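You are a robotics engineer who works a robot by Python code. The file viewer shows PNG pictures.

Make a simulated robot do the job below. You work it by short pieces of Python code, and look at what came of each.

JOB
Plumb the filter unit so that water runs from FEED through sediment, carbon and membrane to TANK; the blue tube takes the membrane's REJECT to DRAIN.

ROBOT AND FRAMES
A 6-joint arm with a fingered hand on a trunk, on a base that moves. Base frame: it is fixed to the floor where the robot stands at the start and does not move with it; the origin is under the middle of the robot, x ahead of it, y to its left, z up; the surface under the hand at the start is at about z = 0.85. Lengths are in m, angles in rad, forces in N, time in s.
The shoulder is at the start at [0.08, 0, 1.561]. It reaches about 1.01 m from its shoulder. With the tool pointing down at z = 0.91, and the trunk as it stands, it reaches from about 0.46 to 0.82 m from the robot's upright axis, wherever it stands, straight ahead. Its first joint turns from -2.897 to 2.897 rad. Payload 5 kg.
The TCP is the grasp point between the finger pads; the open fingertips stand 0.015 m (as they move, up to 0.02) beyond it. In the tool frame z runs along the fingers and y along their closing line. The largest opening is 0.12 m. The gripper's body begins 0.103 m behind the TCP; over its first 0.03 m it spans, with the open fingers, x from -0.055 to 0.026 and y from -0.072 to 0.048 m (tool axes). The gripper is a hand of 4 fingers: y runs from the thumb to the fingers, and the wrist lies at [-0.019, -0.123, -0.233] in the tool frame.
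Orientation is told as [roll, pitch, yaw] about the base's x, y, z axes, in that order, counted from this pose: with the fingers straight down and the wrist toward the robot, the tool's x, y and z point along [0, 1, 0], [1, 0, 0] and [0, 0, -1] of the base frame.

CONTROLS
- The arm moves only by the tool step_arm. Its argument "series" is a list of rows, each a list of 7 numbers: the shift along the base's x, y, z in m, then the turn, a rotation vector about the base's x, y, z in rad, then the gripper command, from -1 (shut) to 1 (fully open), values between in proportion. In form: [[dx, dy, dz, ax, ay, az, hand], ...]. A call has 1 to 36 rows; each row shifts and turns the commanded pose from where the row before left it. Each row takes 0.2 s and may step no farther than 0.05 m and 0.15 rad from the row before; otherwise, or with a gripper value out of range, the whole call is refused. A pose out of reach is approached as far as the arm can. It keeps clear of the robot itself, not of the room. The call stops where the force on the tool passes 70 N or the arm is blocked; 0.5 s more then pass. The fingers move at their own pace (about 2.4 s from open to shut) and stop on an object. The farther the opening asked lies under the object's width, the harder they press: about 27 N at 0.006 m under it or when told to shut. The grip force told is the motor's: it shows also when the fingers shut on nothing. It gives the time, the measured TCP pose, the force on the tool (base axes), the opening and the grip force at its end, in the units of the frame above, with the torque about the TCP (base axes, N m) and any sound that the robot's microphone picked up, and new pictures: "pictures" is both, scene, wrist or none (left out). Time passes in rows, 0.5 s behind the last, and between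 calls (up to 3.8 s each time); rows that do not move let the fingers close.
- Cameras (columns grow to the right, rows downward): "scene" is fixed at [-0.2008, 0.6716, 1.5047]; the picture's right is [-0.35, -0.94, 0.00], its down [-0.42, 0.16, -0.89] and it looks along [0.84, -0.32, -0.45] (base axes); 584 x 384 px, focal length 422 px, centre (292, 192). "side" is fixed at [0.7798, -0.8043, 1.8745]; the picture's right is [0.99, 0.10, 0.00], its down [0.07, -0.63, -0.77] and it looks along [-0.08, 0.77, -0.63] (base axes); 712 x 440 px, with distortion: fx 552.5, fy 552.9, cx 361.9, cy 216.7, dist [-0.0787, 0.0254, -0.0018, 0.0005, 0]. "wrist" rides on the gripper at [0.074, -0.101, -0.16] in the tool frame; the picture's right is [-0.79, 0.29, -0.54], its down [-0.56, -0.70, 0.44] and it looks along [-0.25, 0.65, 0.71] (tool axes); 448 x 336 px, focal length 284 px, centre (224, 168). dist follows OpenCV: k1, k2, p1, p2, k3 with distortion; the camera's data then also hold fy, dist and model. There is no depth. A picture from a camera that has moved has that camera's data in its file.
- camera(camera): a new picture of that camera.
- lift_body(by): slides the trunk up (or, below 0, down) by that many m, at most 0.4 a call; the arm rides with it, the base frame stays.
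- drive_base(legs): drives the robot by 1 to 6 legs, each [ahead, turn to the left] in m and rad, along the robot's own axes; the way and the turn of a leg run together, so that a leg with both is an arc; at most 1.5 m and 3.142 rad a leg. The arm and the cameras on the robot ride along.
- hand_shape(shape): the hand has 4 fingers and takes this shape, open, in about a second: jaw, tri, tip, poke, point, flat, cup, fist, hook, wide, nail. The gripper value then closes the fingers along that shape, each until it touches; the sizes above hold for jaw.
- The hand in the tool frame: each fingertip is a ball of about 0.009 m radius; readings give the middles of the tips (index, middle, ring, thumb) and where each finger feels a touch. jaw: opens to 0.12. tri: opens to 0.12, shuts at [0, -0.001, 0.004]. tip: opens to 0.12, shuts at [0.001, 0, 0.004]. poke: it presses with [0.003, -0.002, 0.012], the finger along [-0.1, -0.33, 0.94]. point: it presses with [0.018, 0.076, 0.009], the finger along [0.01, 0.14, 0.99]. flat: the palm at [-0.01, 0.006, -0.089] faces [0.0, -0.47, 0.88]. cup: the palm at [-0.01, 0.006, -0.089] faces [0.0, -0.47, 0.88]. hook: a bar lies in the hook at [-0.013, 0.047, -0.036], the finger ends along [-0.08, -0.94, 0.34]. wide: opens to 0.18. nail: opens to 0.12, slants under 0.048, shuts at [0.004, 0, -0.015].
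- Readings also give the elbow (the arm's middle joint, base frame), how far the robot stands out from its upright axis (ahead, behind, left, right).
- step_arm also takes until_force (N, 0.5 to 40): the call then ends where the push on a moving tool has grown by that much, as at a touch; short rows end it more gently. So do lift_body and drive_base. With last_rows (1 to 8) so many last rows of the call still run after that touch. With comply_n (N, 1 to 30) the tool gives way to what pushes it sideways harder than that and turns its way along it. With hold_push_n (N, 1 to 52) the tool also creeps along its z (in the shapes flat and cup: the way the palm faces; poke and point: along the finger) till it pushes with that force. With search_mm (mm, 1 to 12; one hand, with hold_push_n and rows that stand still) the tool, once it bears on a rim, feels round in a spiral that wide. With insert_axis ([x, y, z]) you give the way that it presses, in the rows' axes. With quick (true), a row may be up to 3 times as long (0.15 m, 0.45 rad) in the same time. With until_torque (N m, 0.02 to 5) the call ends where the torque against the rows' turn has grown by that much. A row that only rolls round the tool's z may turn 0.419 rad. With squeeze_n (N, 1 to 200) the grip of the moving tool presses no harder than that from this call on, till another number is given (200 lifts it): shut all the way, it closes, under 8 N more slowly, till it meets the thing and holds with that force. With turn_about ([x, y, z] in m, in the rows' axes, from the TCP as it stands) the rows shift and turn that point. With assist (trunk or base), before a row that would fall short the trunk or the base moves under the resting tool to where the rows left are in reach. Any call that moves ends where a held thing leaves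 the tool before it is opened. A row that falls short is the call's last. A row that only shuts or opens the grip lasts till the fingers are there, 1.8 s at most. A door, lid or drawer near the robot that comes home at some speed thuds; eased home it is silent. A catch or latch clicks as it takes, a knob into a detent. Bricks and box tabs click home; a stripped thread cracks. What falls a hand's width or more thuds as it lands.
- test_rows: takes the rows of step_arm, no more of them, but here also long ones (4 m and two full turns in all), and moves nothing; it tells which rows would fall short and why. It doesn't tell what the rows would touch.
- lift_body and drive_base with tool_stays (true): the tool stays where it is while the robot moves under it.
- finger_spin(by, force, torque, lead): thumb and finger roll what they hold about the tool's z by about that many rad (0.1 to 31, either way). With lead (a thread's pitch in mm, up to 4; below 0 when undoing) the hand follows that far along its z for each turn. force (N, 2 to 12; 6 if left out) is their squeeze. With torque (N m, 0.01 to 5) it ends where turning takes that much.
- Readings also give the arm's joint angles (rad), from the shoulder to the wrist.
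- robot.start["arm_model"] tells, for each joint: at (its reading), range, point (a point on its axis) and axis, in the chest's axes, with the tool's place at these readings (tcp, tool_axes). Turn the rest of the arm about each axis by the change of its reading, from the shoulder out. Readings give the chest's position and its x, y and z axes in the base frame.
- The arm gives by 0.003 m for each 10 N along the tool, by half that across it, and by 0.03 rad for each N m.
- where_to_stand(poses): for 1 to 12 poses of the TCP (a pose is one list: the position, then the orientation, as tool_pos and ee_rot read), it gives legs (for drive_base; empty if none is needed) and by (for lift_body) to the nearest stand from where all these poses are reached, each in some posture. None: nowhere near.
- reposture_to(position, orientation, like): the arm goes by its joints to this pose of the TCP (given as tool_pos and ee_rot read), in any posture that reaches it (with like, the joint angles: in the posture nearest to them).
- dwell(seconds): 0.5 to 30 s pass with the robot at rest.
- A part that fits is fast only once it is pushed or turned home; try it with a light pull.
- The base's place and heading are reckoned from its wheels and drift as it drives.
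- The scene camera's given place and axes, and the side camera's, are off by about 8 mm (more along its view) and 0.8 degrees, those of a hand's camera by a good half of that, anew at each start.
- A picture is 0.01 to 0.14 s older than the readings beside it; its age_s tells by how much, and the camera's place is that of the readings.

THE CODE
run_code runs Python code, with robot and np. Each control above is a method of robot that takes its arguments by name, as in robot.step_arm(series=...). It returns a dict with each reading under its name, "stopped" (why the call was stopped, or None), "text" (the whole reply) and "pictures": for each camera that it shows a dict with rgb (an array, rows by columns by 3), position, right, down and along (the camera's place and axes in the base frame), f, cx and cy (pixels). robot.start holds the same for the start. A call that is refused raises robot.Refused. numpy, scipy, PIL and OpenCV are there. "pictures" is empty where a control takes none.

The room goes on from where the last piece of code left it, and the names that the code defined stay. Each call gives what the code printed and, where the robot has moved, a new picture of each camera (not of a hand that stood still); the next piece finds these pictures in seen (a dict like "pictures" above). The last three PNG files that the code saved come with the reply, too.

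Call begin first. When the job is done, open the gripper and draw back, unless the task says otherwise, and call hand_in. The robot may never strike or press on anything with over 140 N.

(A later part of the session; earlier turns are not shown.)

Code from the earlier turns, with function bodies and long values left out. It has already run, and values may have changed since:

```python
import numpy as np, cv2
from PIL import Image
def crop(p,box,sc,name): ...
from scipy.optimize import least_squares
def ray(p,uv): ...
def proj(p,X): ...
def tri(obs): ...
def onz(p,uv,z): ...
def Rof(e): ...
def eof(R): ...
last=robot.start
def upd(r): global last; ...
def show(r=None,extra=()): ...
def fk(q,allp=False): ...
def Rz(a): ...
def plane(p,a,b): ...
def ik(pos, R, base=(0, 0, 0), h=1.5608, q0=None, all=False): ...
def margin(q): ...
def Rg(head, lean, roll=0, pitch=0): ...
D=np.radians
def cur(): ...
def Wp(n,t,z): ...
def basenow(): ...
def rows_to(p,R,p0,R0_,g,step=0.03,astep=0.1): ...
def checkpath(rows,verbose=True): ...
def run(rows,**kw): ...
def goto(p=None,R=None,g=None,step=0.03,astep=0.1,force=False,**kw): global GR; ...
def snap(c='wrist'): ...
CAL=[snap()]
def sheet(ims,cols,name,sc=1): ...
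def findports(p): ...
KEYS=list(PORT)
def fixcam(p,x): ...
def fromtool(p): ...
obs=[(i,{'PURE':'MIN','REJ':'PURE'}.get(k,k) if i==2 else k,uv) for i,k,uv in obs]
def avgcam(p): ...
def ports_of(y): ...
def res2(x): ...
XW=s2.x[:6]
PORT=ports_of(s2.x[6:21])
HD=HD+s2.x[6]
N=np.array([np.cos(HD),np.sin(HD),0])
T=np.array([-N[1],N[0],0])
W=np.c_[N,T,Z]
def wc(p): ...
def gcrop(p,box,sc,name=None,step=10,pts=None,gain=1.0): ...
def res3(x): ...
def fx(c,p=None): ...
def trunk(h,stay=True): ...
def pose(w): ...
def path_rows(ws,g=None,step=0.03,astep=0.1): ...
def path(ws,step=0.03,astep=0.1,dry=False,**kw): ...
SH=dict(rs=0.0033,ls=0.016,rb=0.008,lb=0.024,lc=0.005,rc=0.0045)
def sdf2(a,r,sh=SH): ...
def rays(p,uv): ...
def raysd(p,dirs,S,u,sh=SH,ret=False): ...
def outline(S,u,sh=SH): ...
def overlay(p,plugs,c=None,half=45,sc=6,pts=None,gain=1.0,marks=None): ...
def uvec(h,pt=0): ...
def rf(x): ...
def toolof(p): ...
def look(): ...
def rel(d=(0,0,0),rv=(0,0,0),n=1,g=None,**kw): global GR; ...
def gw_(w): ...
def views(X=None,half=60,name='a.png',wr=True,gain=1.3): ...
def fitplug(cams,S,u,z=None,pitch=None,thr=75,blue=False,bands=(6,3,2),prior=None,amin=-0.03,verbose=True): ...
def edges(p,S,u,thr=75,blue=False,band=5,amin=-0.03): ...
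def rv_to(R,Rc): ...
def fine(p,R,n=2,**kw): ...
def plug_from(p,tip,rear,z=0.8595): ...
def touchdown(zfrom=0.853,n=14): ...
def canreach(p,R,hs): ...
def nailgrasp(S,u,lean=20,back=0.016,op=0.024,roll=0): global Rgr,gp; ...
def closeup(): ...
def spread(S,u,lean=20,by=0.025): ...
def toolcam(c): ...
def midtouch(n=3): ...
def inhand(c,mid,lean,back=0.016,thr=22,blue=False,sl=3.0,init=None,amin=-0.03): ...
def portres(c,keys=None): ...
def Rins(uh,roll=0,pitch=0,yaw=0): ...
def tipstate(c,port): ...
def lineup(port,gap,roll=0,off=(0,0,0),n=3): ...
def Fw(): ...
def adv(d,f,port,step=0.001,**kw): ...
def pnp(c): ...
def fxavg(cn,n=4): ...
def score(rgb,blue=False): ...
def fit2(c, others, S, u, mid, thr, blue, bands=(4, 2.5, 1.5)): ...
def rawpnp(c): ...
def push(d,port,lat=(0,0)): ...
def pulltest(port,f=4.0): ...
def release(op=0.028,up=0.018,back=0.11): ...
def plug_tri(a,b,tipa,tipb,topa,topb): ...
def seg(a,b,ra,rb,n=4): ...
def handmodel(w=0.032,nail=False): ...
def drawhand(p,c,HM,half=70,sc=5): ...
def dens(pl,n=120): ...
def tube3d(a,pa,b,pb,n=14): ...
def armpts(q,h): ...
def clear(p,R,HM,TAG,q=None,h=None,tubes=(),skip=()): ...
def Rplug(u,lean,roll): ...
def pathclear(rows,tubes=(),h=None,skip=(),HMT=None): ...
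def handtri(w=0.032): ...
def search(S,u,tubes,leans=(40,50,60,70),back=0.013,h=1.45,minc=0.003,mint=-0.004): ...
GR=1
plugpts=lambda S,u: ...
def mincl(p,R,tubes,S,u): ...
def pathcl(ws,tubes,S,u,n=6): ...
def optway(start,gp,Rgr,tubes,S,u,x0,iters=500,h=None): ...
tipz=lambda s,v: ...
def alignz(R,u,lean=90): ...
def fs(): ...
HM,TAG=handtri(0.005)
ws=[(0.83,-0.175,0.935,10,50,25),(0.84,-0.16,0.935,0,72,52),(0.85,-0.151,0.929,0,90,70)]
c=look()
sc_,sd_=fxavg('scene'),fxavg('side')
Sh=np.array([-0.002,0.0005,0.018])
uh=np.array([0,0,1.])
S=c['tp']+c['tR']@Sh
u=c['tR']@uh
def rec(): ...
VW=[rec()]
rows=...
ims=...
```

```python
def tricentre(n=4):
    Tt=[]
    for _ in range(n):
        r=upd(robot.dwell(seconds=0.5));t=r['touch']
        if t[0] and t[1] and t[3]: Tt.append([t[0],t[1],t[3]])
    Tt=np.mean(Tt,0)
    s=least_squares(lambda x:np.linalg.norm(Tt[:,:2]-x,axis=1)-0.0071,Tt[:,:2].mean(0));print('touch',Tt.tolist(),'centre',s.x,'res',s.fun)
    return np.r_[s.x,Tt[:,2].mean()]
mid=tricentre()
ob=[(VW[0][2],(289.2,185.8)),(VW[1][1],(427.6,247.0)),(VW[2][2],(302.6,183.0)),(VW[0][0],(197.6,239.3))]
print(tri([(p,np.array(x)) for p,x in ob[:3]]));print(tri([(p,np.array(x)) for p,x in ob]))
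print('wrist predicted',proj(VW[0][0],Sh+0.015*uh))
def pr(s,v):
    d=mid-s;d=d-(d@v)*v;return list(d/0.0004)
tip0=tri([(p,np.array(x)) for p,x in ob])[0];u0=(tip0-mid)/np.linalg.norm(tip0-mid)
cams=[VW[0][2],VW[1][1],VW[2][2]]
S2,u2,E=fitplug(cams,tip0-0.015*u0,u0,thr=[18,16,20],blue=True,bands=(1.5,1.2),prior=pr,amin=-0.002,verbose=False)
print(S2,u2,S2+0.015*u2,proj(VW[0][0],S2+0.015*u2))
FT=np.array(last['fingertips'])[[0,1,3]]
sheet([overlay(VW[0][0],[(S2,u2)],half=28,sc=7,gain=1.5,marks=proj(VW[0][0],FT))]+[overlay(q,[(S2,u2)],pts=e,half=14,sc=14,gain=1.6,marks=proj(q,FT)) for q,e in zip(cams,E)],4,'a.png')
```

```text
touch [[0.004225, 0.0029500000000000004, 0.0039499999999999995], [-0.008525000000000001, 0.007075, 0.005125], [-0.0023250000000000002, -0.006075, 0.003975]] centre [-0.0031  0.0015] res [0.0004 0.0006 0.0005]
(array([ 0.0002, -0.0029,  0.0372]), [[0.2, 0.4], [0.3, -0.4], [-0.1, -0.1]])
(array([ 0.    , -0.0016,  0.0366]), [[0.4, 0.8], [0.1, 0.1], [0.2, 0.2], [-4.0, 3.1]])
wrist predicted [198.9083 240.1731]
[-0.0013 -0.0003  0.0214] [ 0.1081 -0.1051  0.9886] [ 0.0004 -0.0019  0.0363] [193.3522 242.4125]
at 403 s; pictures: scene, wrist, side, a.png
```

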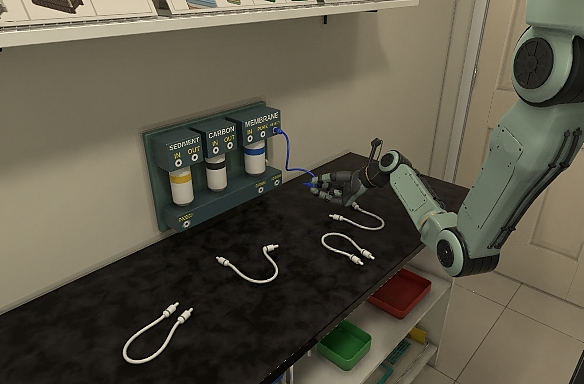

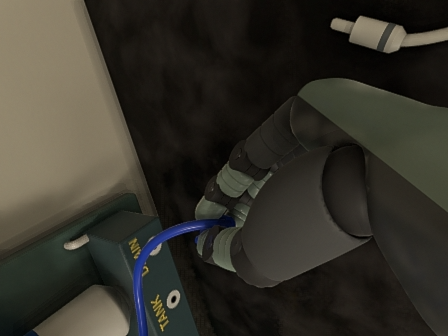

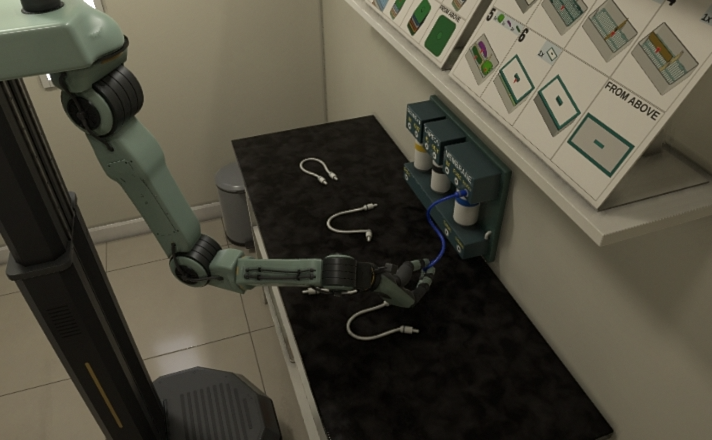

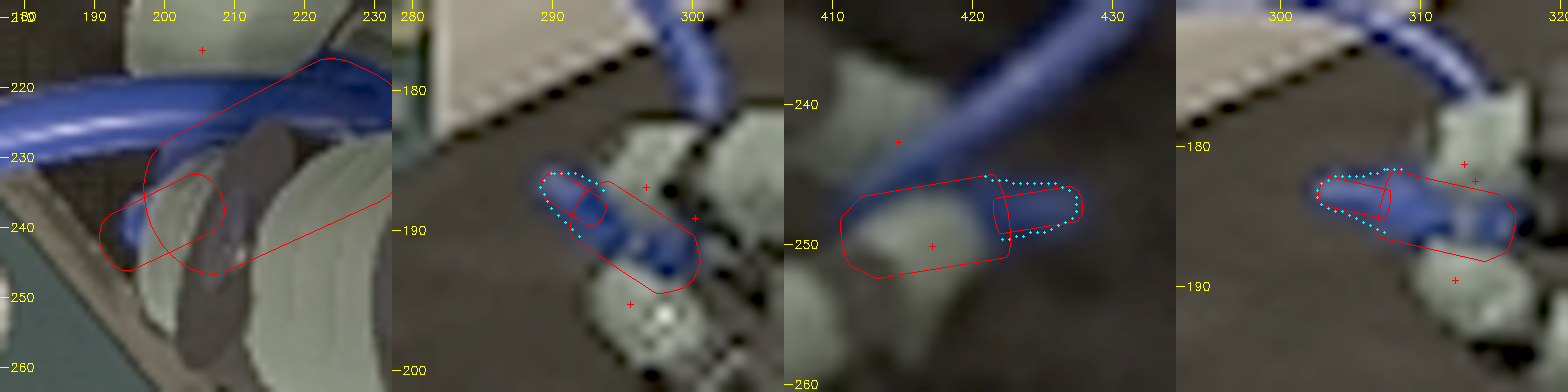

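```python
rows=path_rows([(0.85,-0.151,0.929,0,90,70)],step=0.012,astep=0.08)
if pathclear(rows): run(rows)
upd(robot.dwell(seconds=0.5))
c=look();off=pnp(c);print('in tool',c['tR'].T@off)
sc_,sd_=fxavg('scene'),fxavg('side')
for q in (sc_,sd_):
    print([(k,np.round(proj(q,PORT[k]),1)) for k in ('TANK','DRAIN')])
PP=[PORT['TANK'],PORT['DRAIN']]
sheet([overlay(c,[],c=(185,270),half=60,sc=5,marks=proj(c,PP))]+[overlay(q,[],c=proj(q,np.mean(PP,0)),half=15,sc=20,gain=1.5,marks=proj(q,PP)) for q in (sc_,sd_)],3,'a.png')
```

```text
rows 7 env 0.020 table:ring@6 tube 9.000  margin 0.25 [ 0.23  0.07  1.72 -0.03 -0.82  2.75]
  pnp ['DRAIN', 'TANK'] ports off mm [-0.4 -0.4 -2.7] sd [0.5 0.1 0.2] res [-0.   -0.01 -0.    0.02]
in tool [-0.0005  0.0027 -0.0004]
[('TANK', array([260.3, 189.4])), ('DRAIN', array([276.4, 182.1]))]
[('TANK', array([446.1, 231.4])), ('DRAIN', array([458.2, 248.1]))]
at 405 s; pictures: scene, wrist, side, a.png
```

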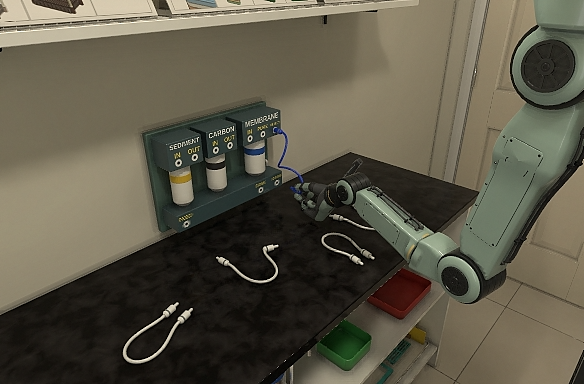

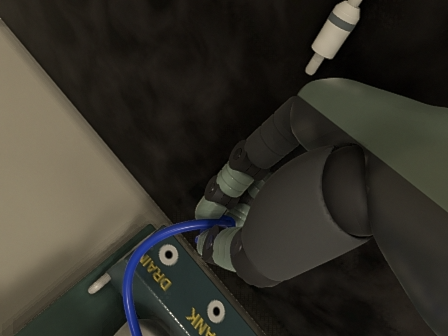

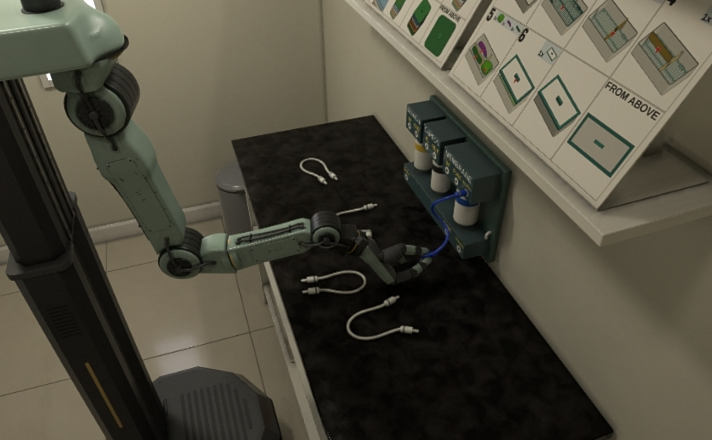

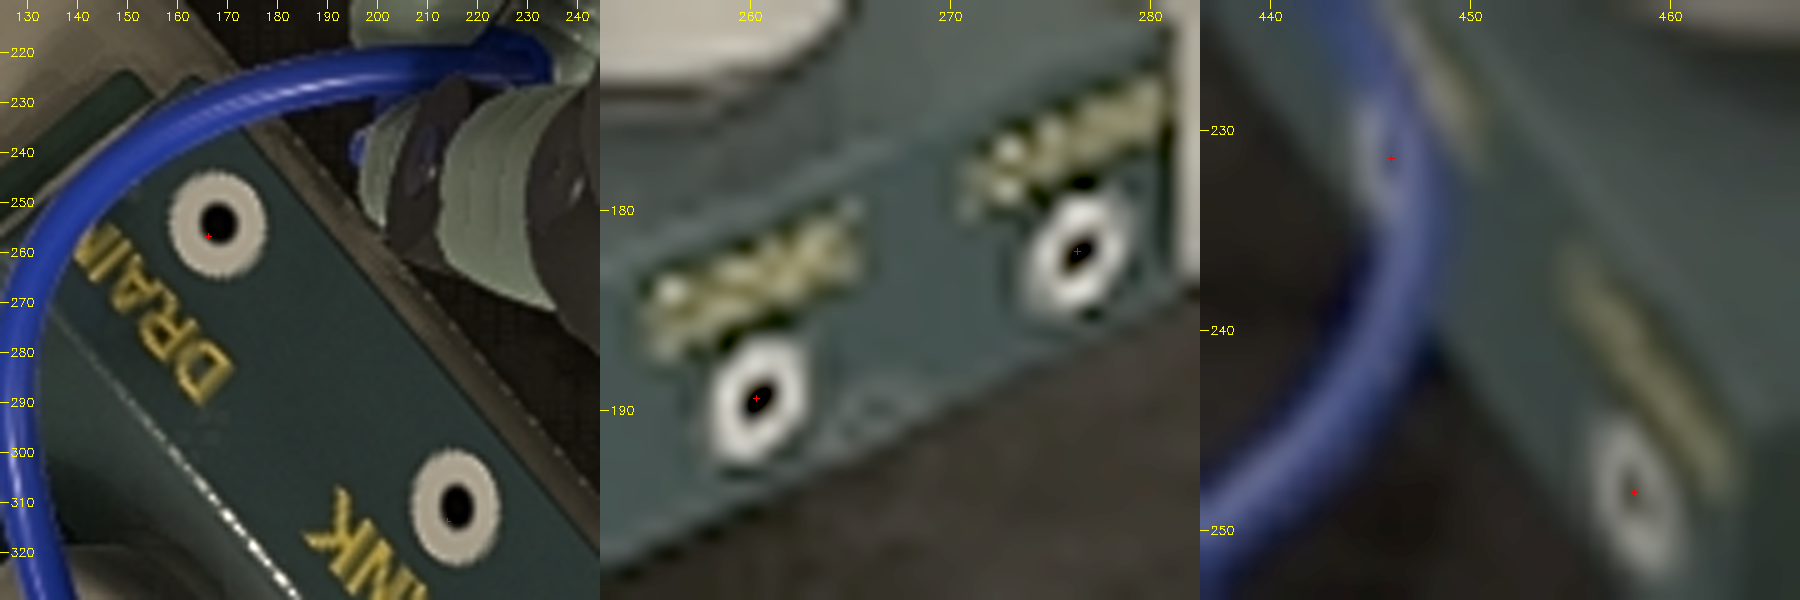

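```python
CAL2=[snap()]
def shifted(q,off):
    q=dict(q);q['position']=q['position']+q['tR'].T@off;return q
ob2=[(shifted(p,off),np.array(x)) for p,x in ob[:3]]
def ft(X): return np.r_[np.concatenate([(proj(p,X)-x)/0.35 for p,x in ob2]),(proj(VW[0][0],X)-[197.1,239.3])/0.7]
s_=least_squares(ft,[0,0,0.036],x_scale=1e-3);print(s_.x,s_.fun)
tip0=s_.x;uh=(tip0-mid)/np.linalg.norm(tip0-mid);Sh=tip0-0.015*uh;print(Sh,uh)
R=Rins(uh,70);c=rawpnp(look());p=PORT['DRAIN']-0.035*N-R@tip0
rel(p-c['tp'],rv_to(R,c['tR']),n=5,until_force=3)
c=rawpnp(look());e=tipstate(c,'DRAIN');fs();print(last['joint angles'])
sc_,sd_=fxavg('scene'),fxavg('side');S=c['tp']+c['tR']@Sh;u=c['tR']@uh
sheet([overlay(c,[(S,u)],half=42,sc=7,gain=1.5),overlay(sd_,[(S,u)],half=21,sc=14,gain=1.8),overlay(sc_,[(S,u)],half=21,sc=14,gain=1.5)],3,'a.png')
```

```text
[-0.0009  0.0008  0.0361] [ 0.8445  2.5095 -0.0863  0.4997  0.5133  0.5185 -1.5727  1.1324]
[-0.0019  0.0012  0.0211] [ 0.0714 -0.0213  0.9972]
  pnp ['DRAIN', 'TANK'] ports off mm [-0.4 -0.4 -2.7] sd [0.5 0.1 0.2] res [-0.01 -0.01  0.01  0.01]
  pnp ['DRAIN', 'TANK'] ports off mm [-0.9  0.2 -2.8] sd [0.4 0.1 0.2] res [-0.03  0.01  0.03 -0.01]
  tip rel port (n,t,z) mm [-35.3   0.8   1.2] head -0.3 pitch -0.0
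   gf 5.7 w 0.0037 idx [0.0112, 0.0049, 0.0043] mid [-0.012, 0.0112, 0.0055] th [0.0001, -0.0144, 0.0031] touch [[0.0044, 0.0032, 0.0042], [-0.0075, 0.0073, 0.0045], None, [-0.0018, -0.0061, 0.0039]] F [-0.  -0.5  0. ]
[0.246, 0.145, 0.0, 1.665, 0.044, -0.883, 2.649]
at 407 s; pictures: scene, wrist, side, a.png
```

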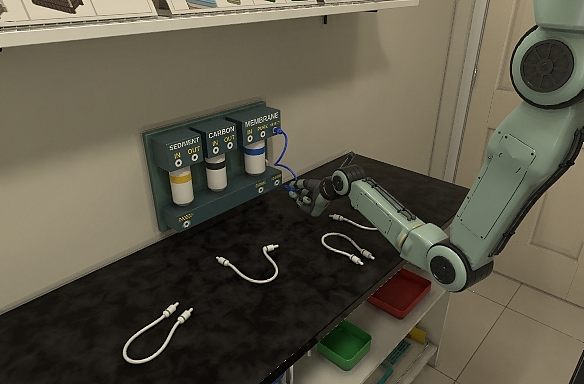

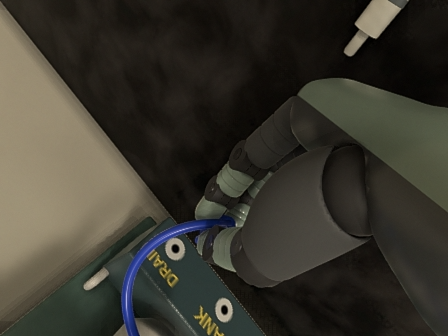

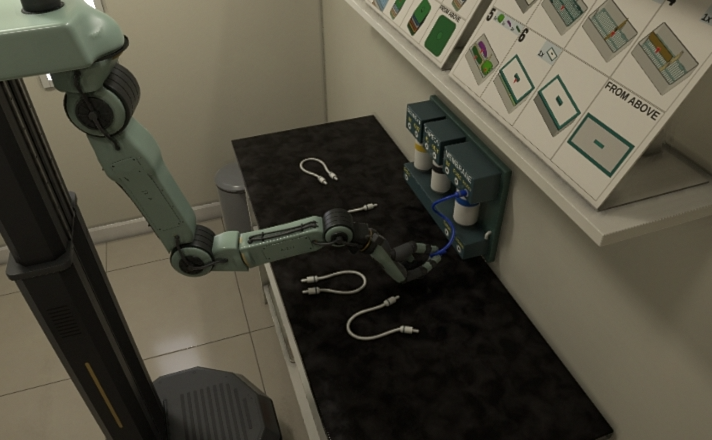

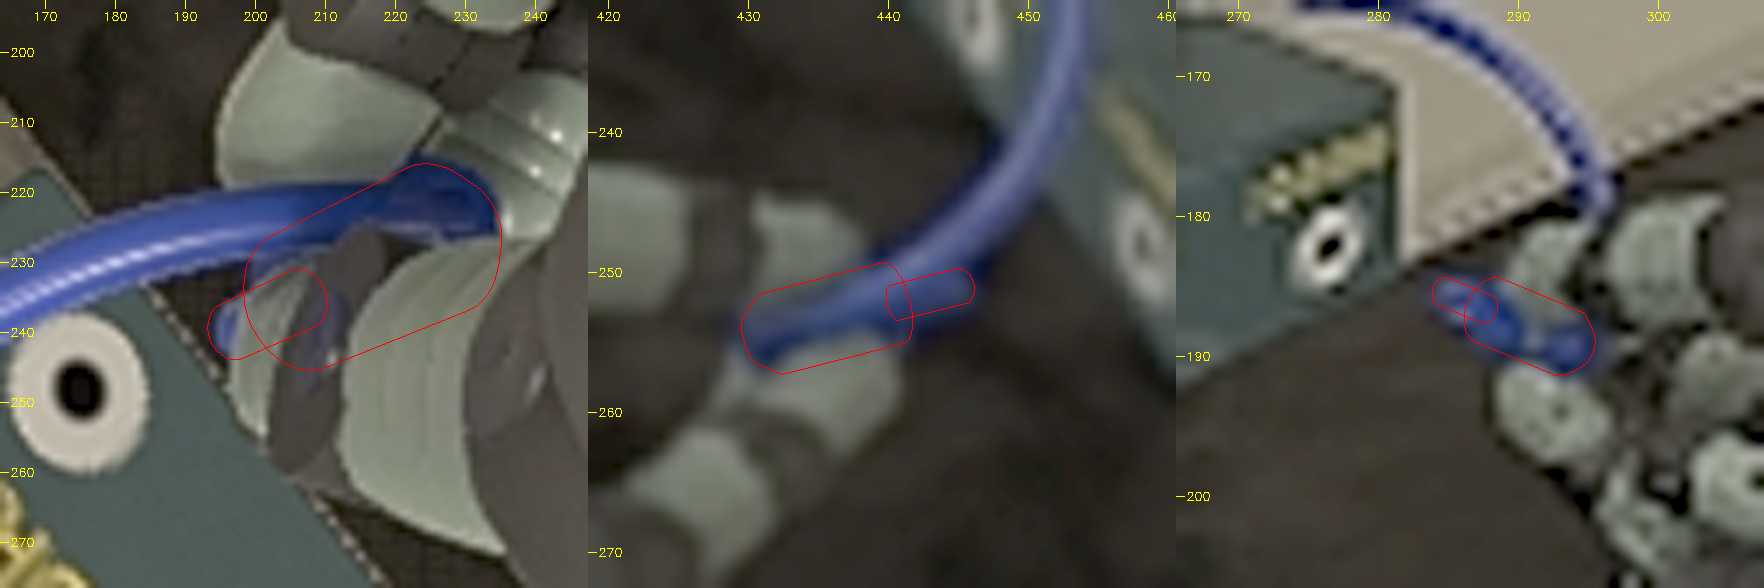

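```python
OFF=np.zeros(3)
def look2():
    global OFF
    c=look();o=pnp(c)
    if np.any(o): OFF=o
    q=dict(c);q['tp']=c['tp']-OFF;q['position']=c['position']-OFF;return q
rel(Wp(0.024,-e[1],-e[2]),n=6,until_force=3)
c=look2();e=tipstate(c,'DRAIN')
sc_,sd_=fxavg('scene',2),fxavg('side',2);S=c['tp']+c['tR']@Sh;u=c['tR']@uh
ims=[overlay(c,[(S,u)],half=28,sc=7,gain=1.5),overlay(sd_,[(S,u)],half=14,sc=14,gain=1.8),overlay(sc_,[(S,u)],half=14,sc=14,gain=1.5)]
rel(Wp(0.003,-e[1]*0.7,-e[2]*0.7),n=2)
rel(N*0.016,n=16,until_force=2);c=look2();e=tipstate(c,'DRAIN');fs()
sc_,sd_=fxavg('scene',2),fxavg('side',2);S=c['tp']+c['tR']@Sh;u=c['tR']@uh
ims+=[overlay(c,[(S,u)],half=28,sc=7,gain=1.5),overlay(sd_,[(S,u)],half=14,sc=14,gain=1.8),overlay(sc_,[(S,u)],half=14,sc=14,gain=1.5)]
sheet(ims,3,'a.png')
```

```text
pnp ['DRAIN', 'TANK'] ports off mm [ 0.6  0.7 -3.7] sd [0.3 0.1 0.2] res [ 0.07 -0.1  -0.08  0.1 ]
  tip rel port (n,t,z) mm [-11.5   1.3  -0.9] head -0.3 pitch -0.0
STOPPED stopped in row 15: the force on the tool changed by as much as was asked; the commanded pose now lies on the row's line, as far along as the tool got
  pnp ['TANK'] ports off mm [-1.5 -0.2 -2.4] sd [1.1 0.7 0.8] res [-0.01  0.01]
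  tip rel port (n,t,z) mm [ 4.7 -1.   0.1] head -0.3 pitch 0.1
   gf 5.7 w 0.0038 idx [0.0112, 0.0049, 0.0043] mid [-0.012, 0.0112, 0.0055] th [0.0001, -0.0144, 0.0031] touch [[0.0043, 0.0036, 0.004], [-0.0083, 0.0073, 0.0046], None, [-0.0029, -0.0065, 0.0041]] F [-0.7  0.3 -0.4]
at 413 s; pictures: scene, wrist, side, a.png
```

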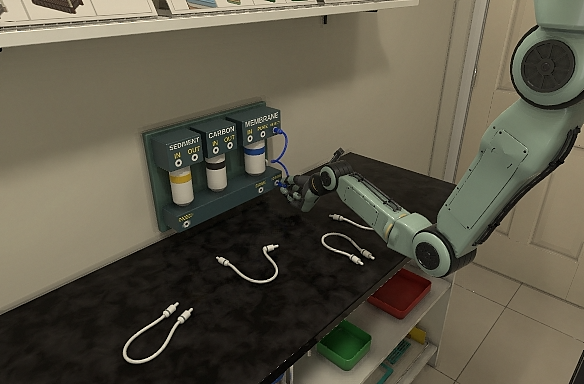

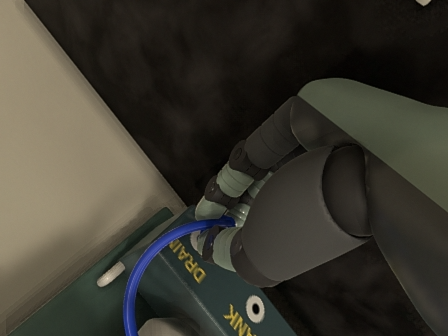

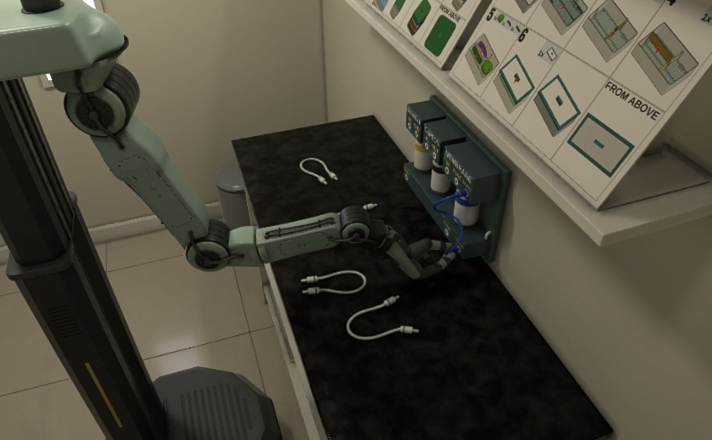

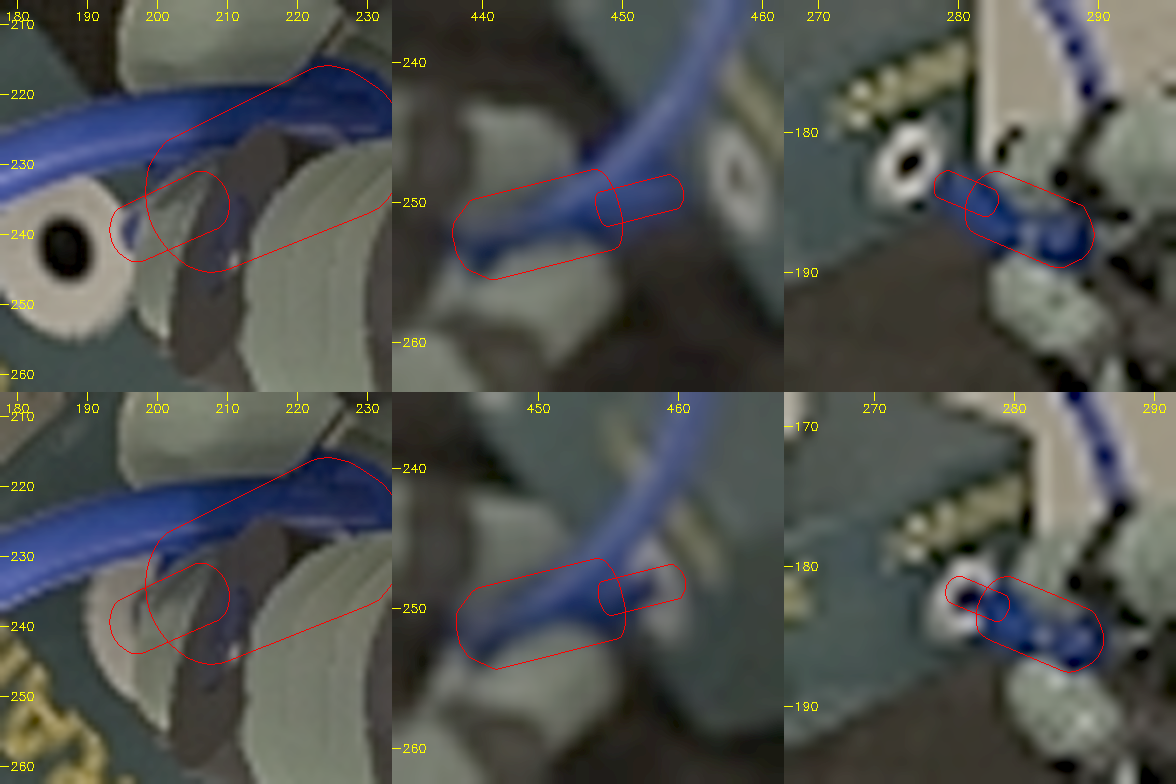

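```python
def push(d,port,lat=(0,0),**kw):
    r=run([list(Wp(d,*lat))+[0,0,0,GR]]+[[0]*6+[GR]]*2,**kw)
    c=look();c['tp']=c['tp']-OFF
    tip=c['tp']+c['tR']@(Sh+SH['ls']*uh);e=(tip-PORT[port])@W
    t=r.get('touch') or [None]*4
    hd_=[l for l in r['text'].split('\n') if 'heard' in l]
    print('  e',np.round(e*1e3,1),'F',Fw(),'gf',r['gripper_force'],'touch',t[0],t[1],t[3],hd_)
    return hd_,e
def home(port,sq=None,maxn=14,fmax=20):
    for i in range(maxn):
        kw={'squeeze_n':sq} if (sq and i==0) else {}
        hd_,e=push(0.002,port,**kw)
        if last['stopped']: return False
        if hd_: push(0.001,port);return True
        if Fw()[0]<-fmax or e[0]>0.024: return False
ok=home('DRAIN',15);print(ok)
views(PORT['DRAIN'],half=20,gain=1.7)
```

```text
e [ 5.6 -1.  -0.2] F [-2.6 -0.1 -1.1] gf 14.0 touch [0.0038, 0.0036, 0.0045] [-0.0078, 0.0072, 0.0047] [-0.0008, -0.0045, 0.0028] []
  e [ 7.2 -0.6 -0. ] F [-4.2 -0.6 -1. ] gf 15.2 touch [0.0037, 0.0018, 0.0037] [-0.0075, 0.0071, 0.0052] [-0.001, -0.0055, 0.0033] []
  e [10.1 -1.5 -0.5] F [-3.2  0.3 -0.8] gf 14.7 touch [0.0041, 0.002, 0.0035] [-0.009, 0.007, 0.005] [-0.0011, -0.0057, 0.0028] []
  e [10.5 -1.5 -0.6] F [-6.3  0.9  0.2] gf 14.9 touch [0.0035, 0.0015, 0.005] [-0.0083, 0.0061, 0.0055] [-0.0009, -0.0067, 0.0027] []
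  e [11.1 -1.  -0.7] F [-8.7  0.7 -0.3] gf 14.9 touch [0.0038, 0.0024, 0.0036] [-0.0076, 0.0069, 0.0058] [-0.0007, -0.0063, 0.0029] []
  e [12.3 -0.7 -1.1] F [-10.6   1.2   0.4] gf 15.1 touch [0.0037, 0.0018, 0.0038] [-0.0079, 0.0066, 0.0037] [-0.0002, -0.006, 0.0033] []
  e [12.7  0.2 -0.9] F [-12.7   0.3   0.2] gf 15.0 touch [0.0045, 0.0015, 0.0047] [-0.0079, 0.0069, 0.0051] [-0.0009, -0.0059, 0.0031] []
  e [14.4 -0.1 -0.7] F [-14.5   1.1   1.4] gf 14.9 touch [0.0042, 0.0019, 0.004] [-0.0085, 0.0072, 0.0043] [-0.0013, -0.0062, 0.0027] []
  e [17.5 -0.9  0.5] F [-11.2   1.3   1. ] gf 14.9 touch [0.0037, 0.0027, 0.0044] [-0.0081, 0.007, 0.0043] [-0.0016, -0.0059, 0.0031] ['heard: snap']
  e [17.9 -0.8  0.5] F [-14.2   2.6   1.1] gf 15.2 touch [0.0038, 0.0019, 0.0039] [-0.008, 0.007, 0.0049] [-0.0006, -0.0058, 0.0034] []
True
at 420 s; pictures: scene, wrist, side, a.png
```

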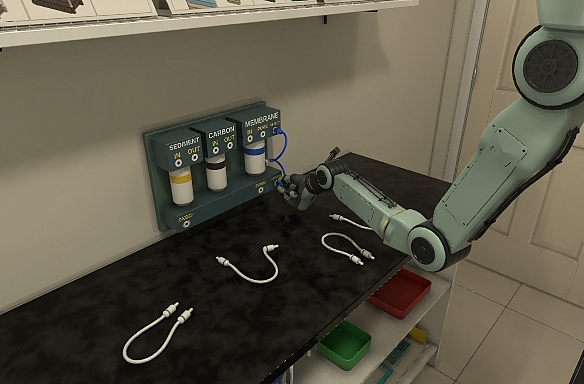

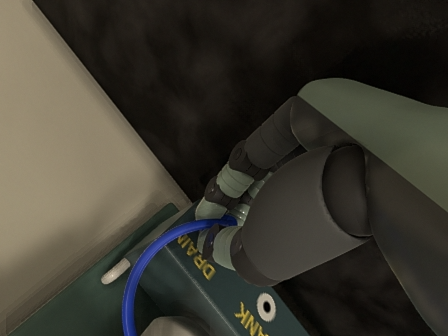

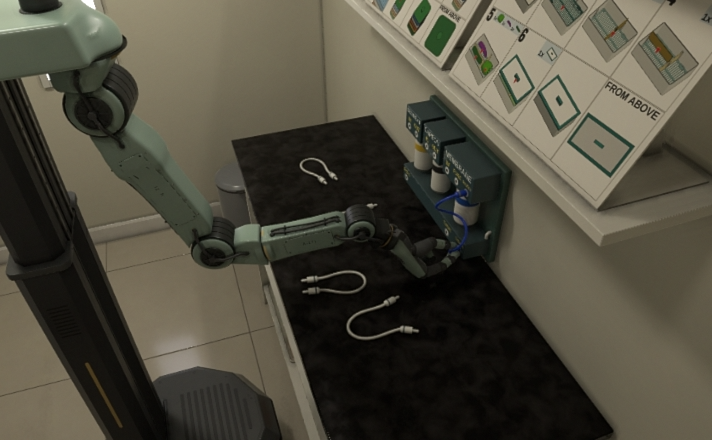

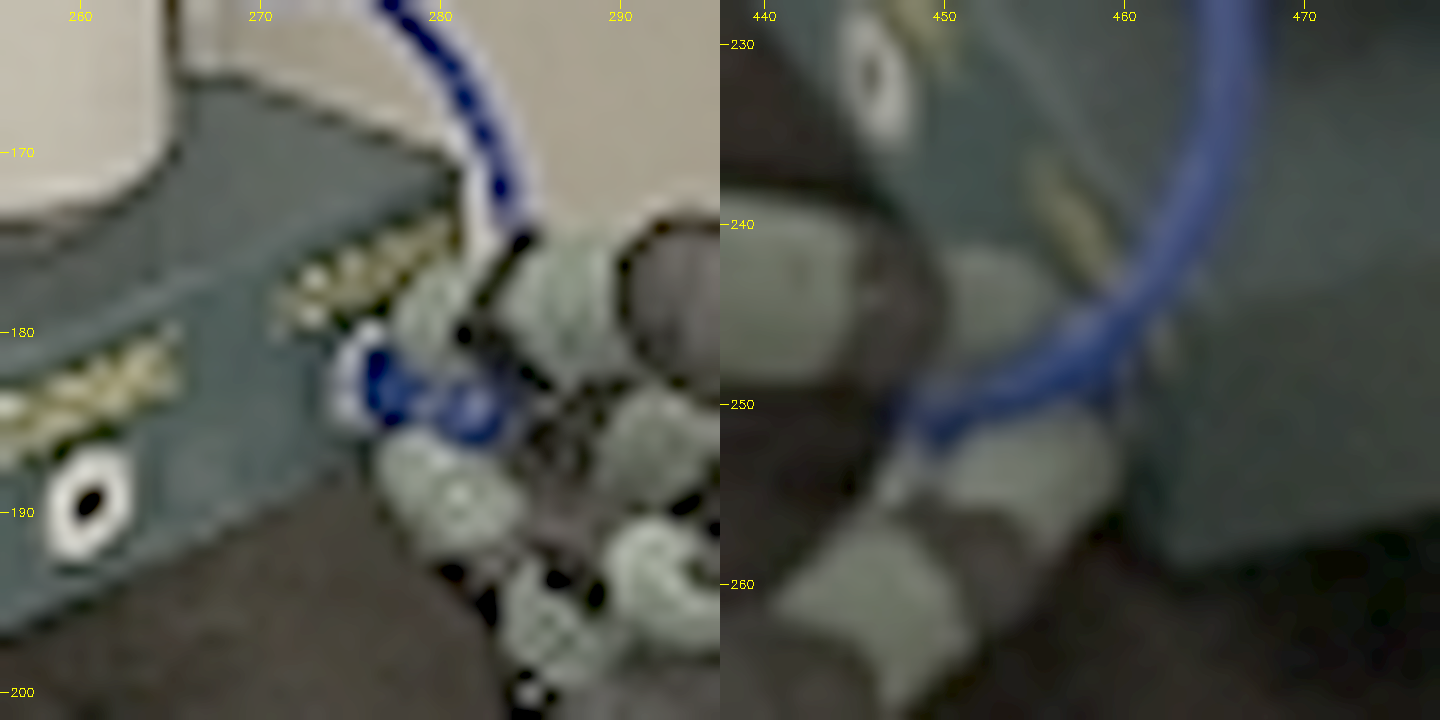

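```python
def pulltest(port,f=3.5):
    for i in range(10):
        F=Fw()[0]
        hd_,e=push(-0.003 if F<-5 else -0.0015,port)
        if Fw()[0]>f: print('HOLDS');break
    else: print('NO HOLD');return False
    push(0.0025,port);return True
ok=pulltest('DRAIN')
if ok:
    rel(n=2,g=gw_(0.028));fs()
    rel(-N*0.05,n=8,until_force=4);rel(Wp(-0.05,0,0.03),n=4,until_force=4)
    upd(robot.dwell(seconds=2));c=look2()
    Image.fromarray(overlay(c,[(PORT['DRAIN'],N)],half=60,sc=6,gain=1.4)).save('b.png')
    views(Wp(0.9,-0.15,1.0),half=50,gain=1.6)
```

```text
e [17.5 -0.7  0.5] F [-9.9  1.7  0.9] gf 14.9 touch [0.0035, 0.0016, 0.0041] [-0.0078, 0.0071, 0.0038] [-0.0014, -0.0059, 0.0026] []
  e [18.  -0.5  0.2] F [-2.8 -0.   0.1] gf 15.3 touch [0.0042, 0.0023, 0.004] [-0.0079, 0.0075, 0.0041] [-0.0007, -0.0058, 0.0029] []
  e [17.7 -0.1  0.2] F [ 0.1 -1.1 -0.4] gf 14.8 touch [0.004, 0.0015, 0.0038] [-0.0084, 0.0074, 0.0047] [-0.0013, -0.0056, 0.0028] []
  e [17.3 -0.3 -0.3] F [ 3.1 -0.8  0.3] gf 15.0 touch [0.0042, 0.0029, 0.0038] [-0.008, 0.0071, 0.0057] [-0.0006, -0.0047, 0.0027] []
  e [17.1 -0.2 -0.2] F [ 5.8 -0.6 -0.6] gf 14.6 touch [0.0042, 0.0032, 0.0043] [-0.0081, 0.0068, 0.0049] [-0.001, -0.0057, 0.0023] []
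HOLDS
  e [17.4 -0.4 -0.1] F [ 1.  -0.2 -1.4] gf 15.4 touch [0.0045, 0.0026, 0.0045] [-0.0084, 0.0076, 0.0046] [-0.0017, -0.0045, 0.003] []
   gf 0.0 w 0.0275 idx [0.0111, 0.0236, 0.0055] mid [-0.0118, 0.0233, 0.0039] th [0.0005, -0.0233, 0.0039] touch [None, None, None, None] F [ 0.7  0.2 -0.4]
  pnp ['TANK'] ports off mm [-1.1 -0.3 -2.1] sd [1.2 0.5 0.7] res [-0.01  0.01]
at 432 s; pictures: scene, wrist, side, b.png, a.png
```

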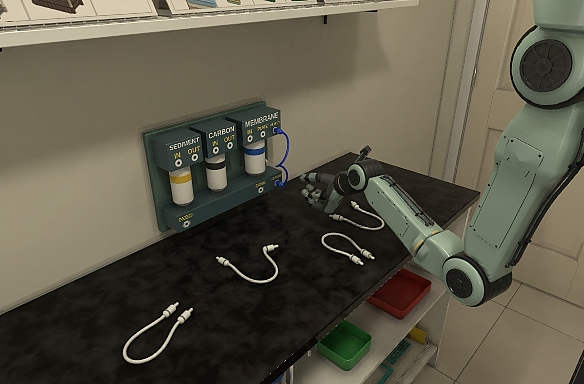

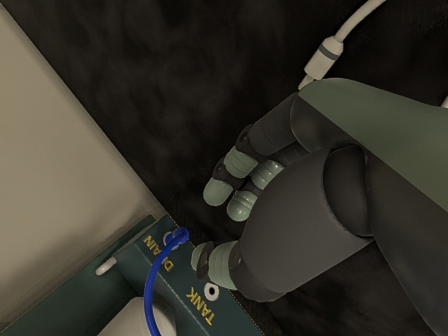

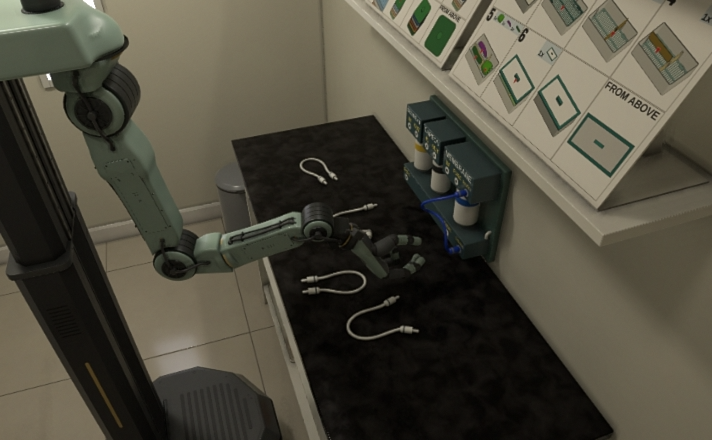

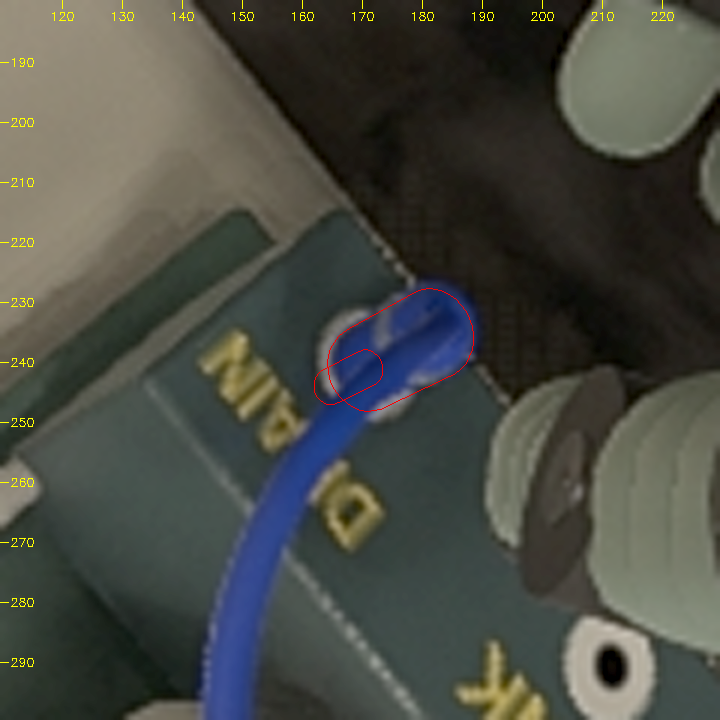

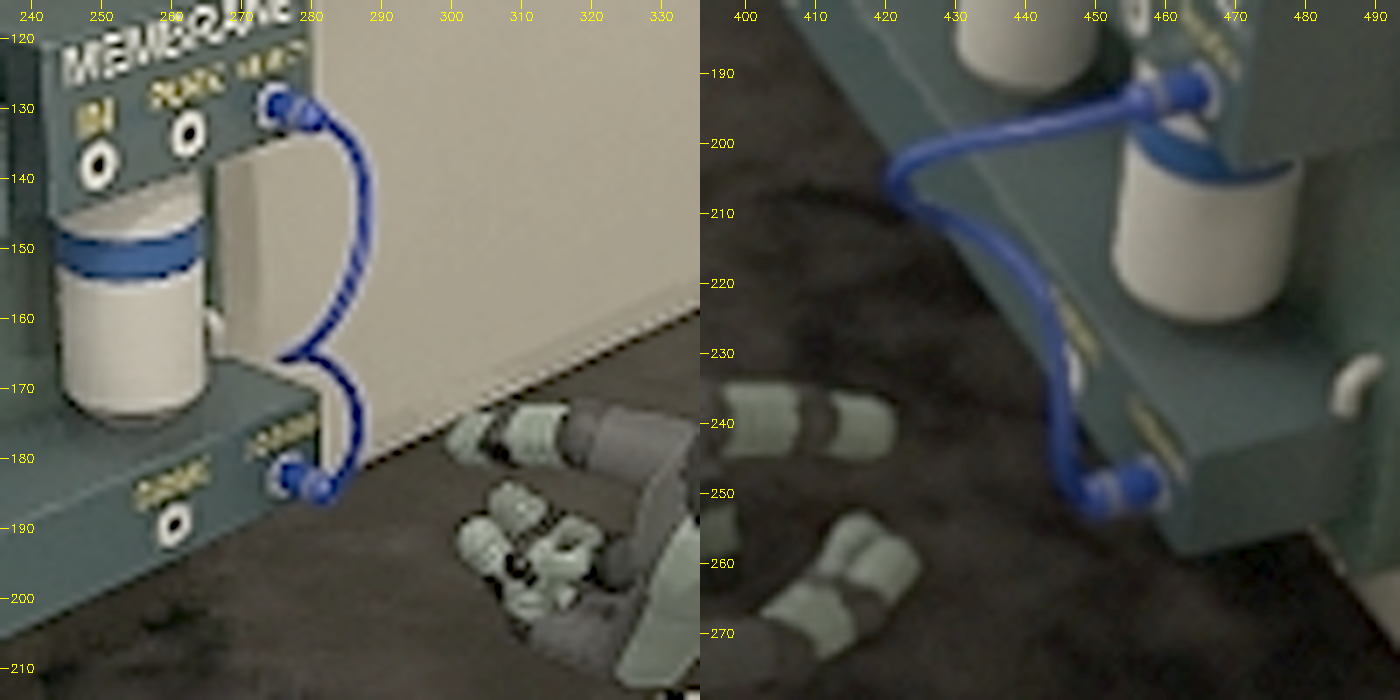

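```python
HM,TAG=handtri(0.028)
rel(squeeze_n=200)
for w in [(0.79,-0.05,1.0,0,90,70),(0.78,0.06,1.10,0,90,70),(0.78,0.15,1.08,10,88,95),(0.78,0.15,0.98,10,70,50),(0.76,0.05,1.0,40,40,10),(0.78,0.10,0.99,80,20,0),(0.80,0.08,0.97,120,10,0),(0.78,0.15,1.0,60,30,-20)]:
    rows=path_rows([w],step=0.025,astep=0.12)
    if pathclear(rows):
        run(rows);upd(robot.dwell(seconds=0.5));CAL2.append(snap())
sheet(CAL2,3,'a.png')
```

```text
rows 5 env 0.059 table:mid@0 tube 9.000  margin 0.00 [-0.03 -0.06  2.08 -0.26 -1.09  3.  ]
  rows 7 env 0.104 table:mid@0 tube 9.000  margin -0.13 [-0.35  0.09  2.24 -0.49 -1.47  3.14]
  jump row 5
  rows 9 env 0.078 table:ring@8 tube 9.000  margin 0.04 [-0.4   0.    2.03 -0.37 -1.23  2.68]
  rows 10 env 0.083 table:ring@0 tube 9.000  margin 0.38 [-0.04  0.07  2.18 -0.07 -1.47  1.19]
  rows 7 env 0.118 heads:idx@6 tube 9.000  margin 0.40 [-0.06  0.24  2.02  0.13 -1.55  0.39]
  rows 7 env 0.077 heads:palm@6 tube 9.000  margin 0.36 [ 0.07  0.41  1.73  0.47 -1.64 -0.38]
  rows 10 env 0.087 heads:palm@0 tube 9.000  margin 0.43 [-0.35  0.02  2.09 -0.42 -1.08  0.95]
at 448 s; pictures: scene, wrist, side, a.png
```

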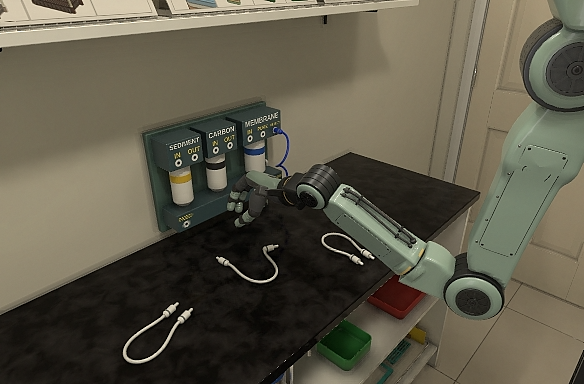

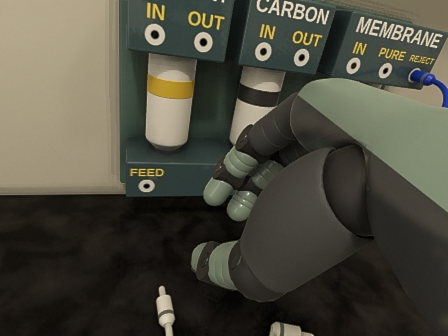

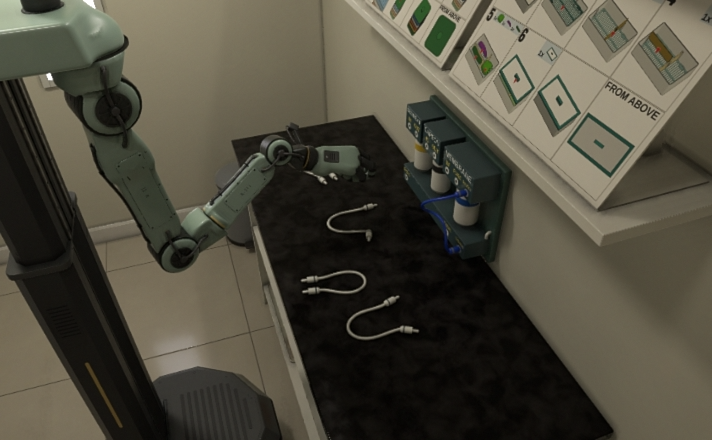

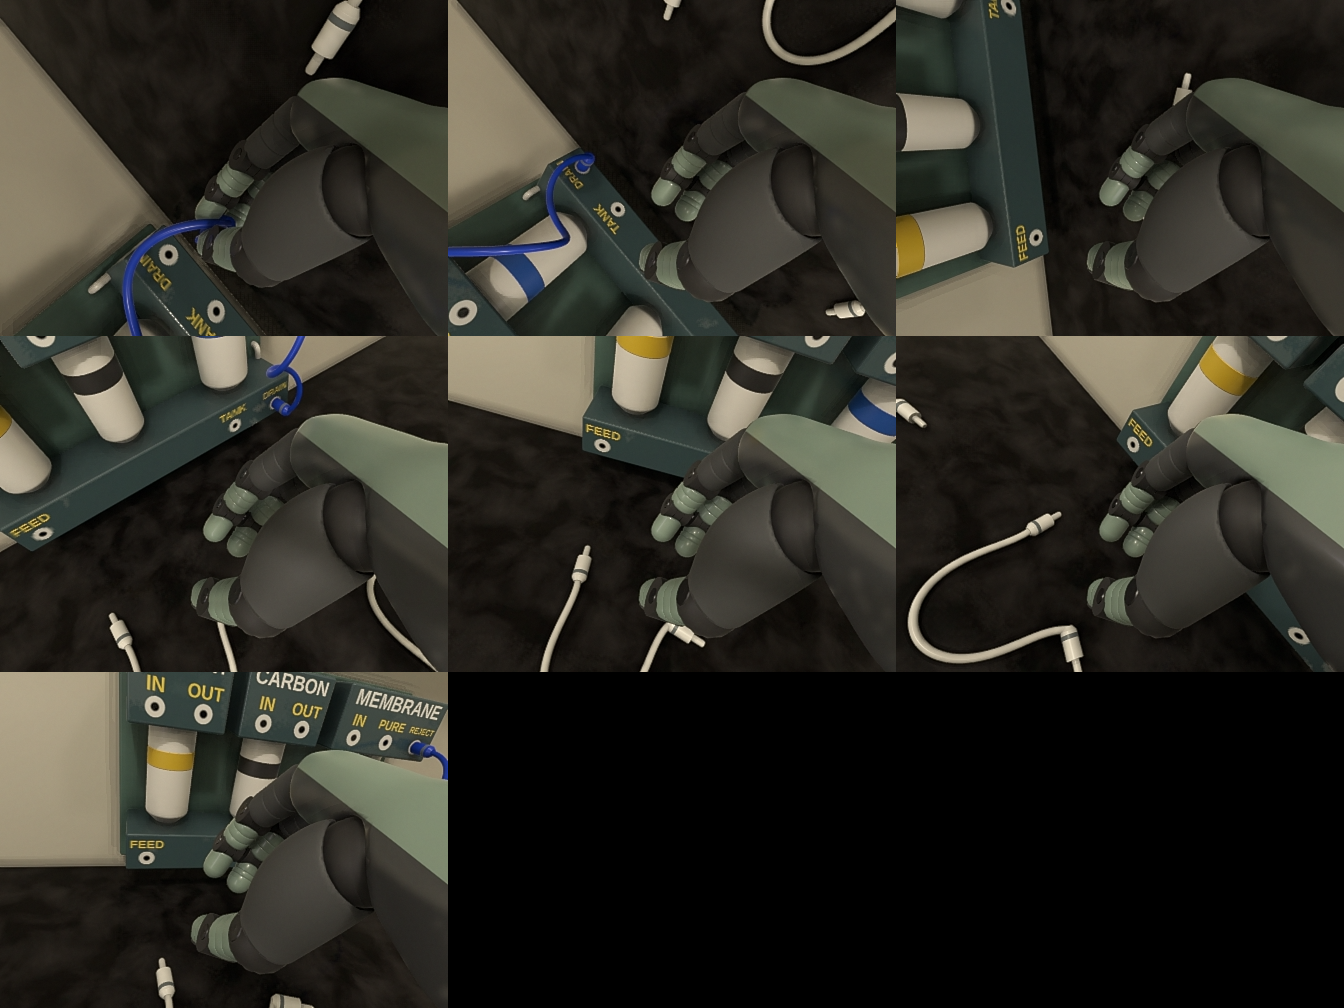

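```python
ALL=CAL+CAL2;obsA=list(obs)
for i,p in enumerate(CAL2):
    c=wc(p)
    for ch,cf,d,ra in findports(c):
        ds={k:np.linalg.norm(proj(c,X)-cf) for k,X in PORT.items()};k=min(ds,key=ds.get)
        if ds[k]<7 and ra<0.55: obsA.append((len(CAL)+i,k,cf));print(i,k,round(ds[k],1),end='; ')
CC=[avgcam(p) for p in ALL];obs_old=obs;obs=obsA
x0=np.r_[XW,0,0.9456,1.1019,0.9274,0,[(PORT[k]@T) for k in KEYS],np.zeros(6*len(CC))]
s2=least_squares(res2,x0)
print();print(np.sqrt(np.mean(s2.fun[:2*len(obs)]**2))*.1,s2.x[:21]);print(np.sqrt(np.diag(np.linalg.inv(s2.jac.T@s2.jac)))[:21]);print(np.round(s2.x[21:].reshape(-1,6)*1e3,1))
```

```text
0 DRAIN 3.0; 0 TANK 3.1; 1 TANK 3.0; 1 PURE 5.4; 2 FEED 2.3; 3 TANK 0.4; 3 FEED 0.8; 4 FEED 0.6; 5 FEED 1.3; 5 TANK 4.1; 6 SIN 0.8; 6 SOUT 0.7; 6 CIN 0.6; 6 COUT 0.6; 6 MIN 0.5; 6 PURE 0.6; 6 FEED 0.9; 
0.035023598036209205 [ 0.0025  0.0016  0.0032  0.0002 -0.0007 -0.0027 -0.0009  0.9459  1.1003  0.9255  0.0001  0.1898  0.1888  0.1408  0.0739  0.026  -0.0467 -0.0969 -0.1468
 -0.08   -0.1498]
[0.0004 0.0003 0.0006 0.0007 0.0009 0.0008 0.0011 0.0005 0.0004 0.0004 0.0002 0.001  0.001  0.001  0.001  0.001  0.001  0.001  0.001  0.001  0.0011]
[[-0.3 -0.8  0.4 -0.2 -0.8  0.2]
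 [-0.   0.3  0.3 -0.2  0.4  0.2]
 [ 0.1  0.2  0.   0.3  0.3  0.5]
 [-0.1  0.2  0.1  0.6  0.8 -0.3]
 [ 0.4 -0.3  0.6  0.2 -0.2  0.9]
 [-0.3  0.2  0.  -0.2  0.2 -1. ]
 [ 0.4  0.   0.3  0.4  0.4 -0.3]
 [-0.6 -0.5 -0.4 -0.1 -0.9  0.8]
 [-0.1 -0.2 -0.   0.3 -0.1 -0.1]
 [ 0.4  0.1  0.3  0.   0.4  0.1]
 [ 0.4 -0.2 -0.2  0.   0.3 -0. ]
 [-0.3  0.4 -0.3 -0.2 -0.5 -0.3]
 [-0.1  0.3 -0.1 -0.3 -0.1 -0.1]
 [ 0.3  0.2  0.1 -0.2  0.3 -0.1]
 [ 0.2 -0.3 -0.   0.3  0.1  0.1]
 [ 0.4 -0.  -0.9 -0.4  0.6 -1.1]
 [-0.7  0.4 -0.4 -0.5 -1.2  0.4]]
at 448 s; pictures: none, as the robot has not moved
```

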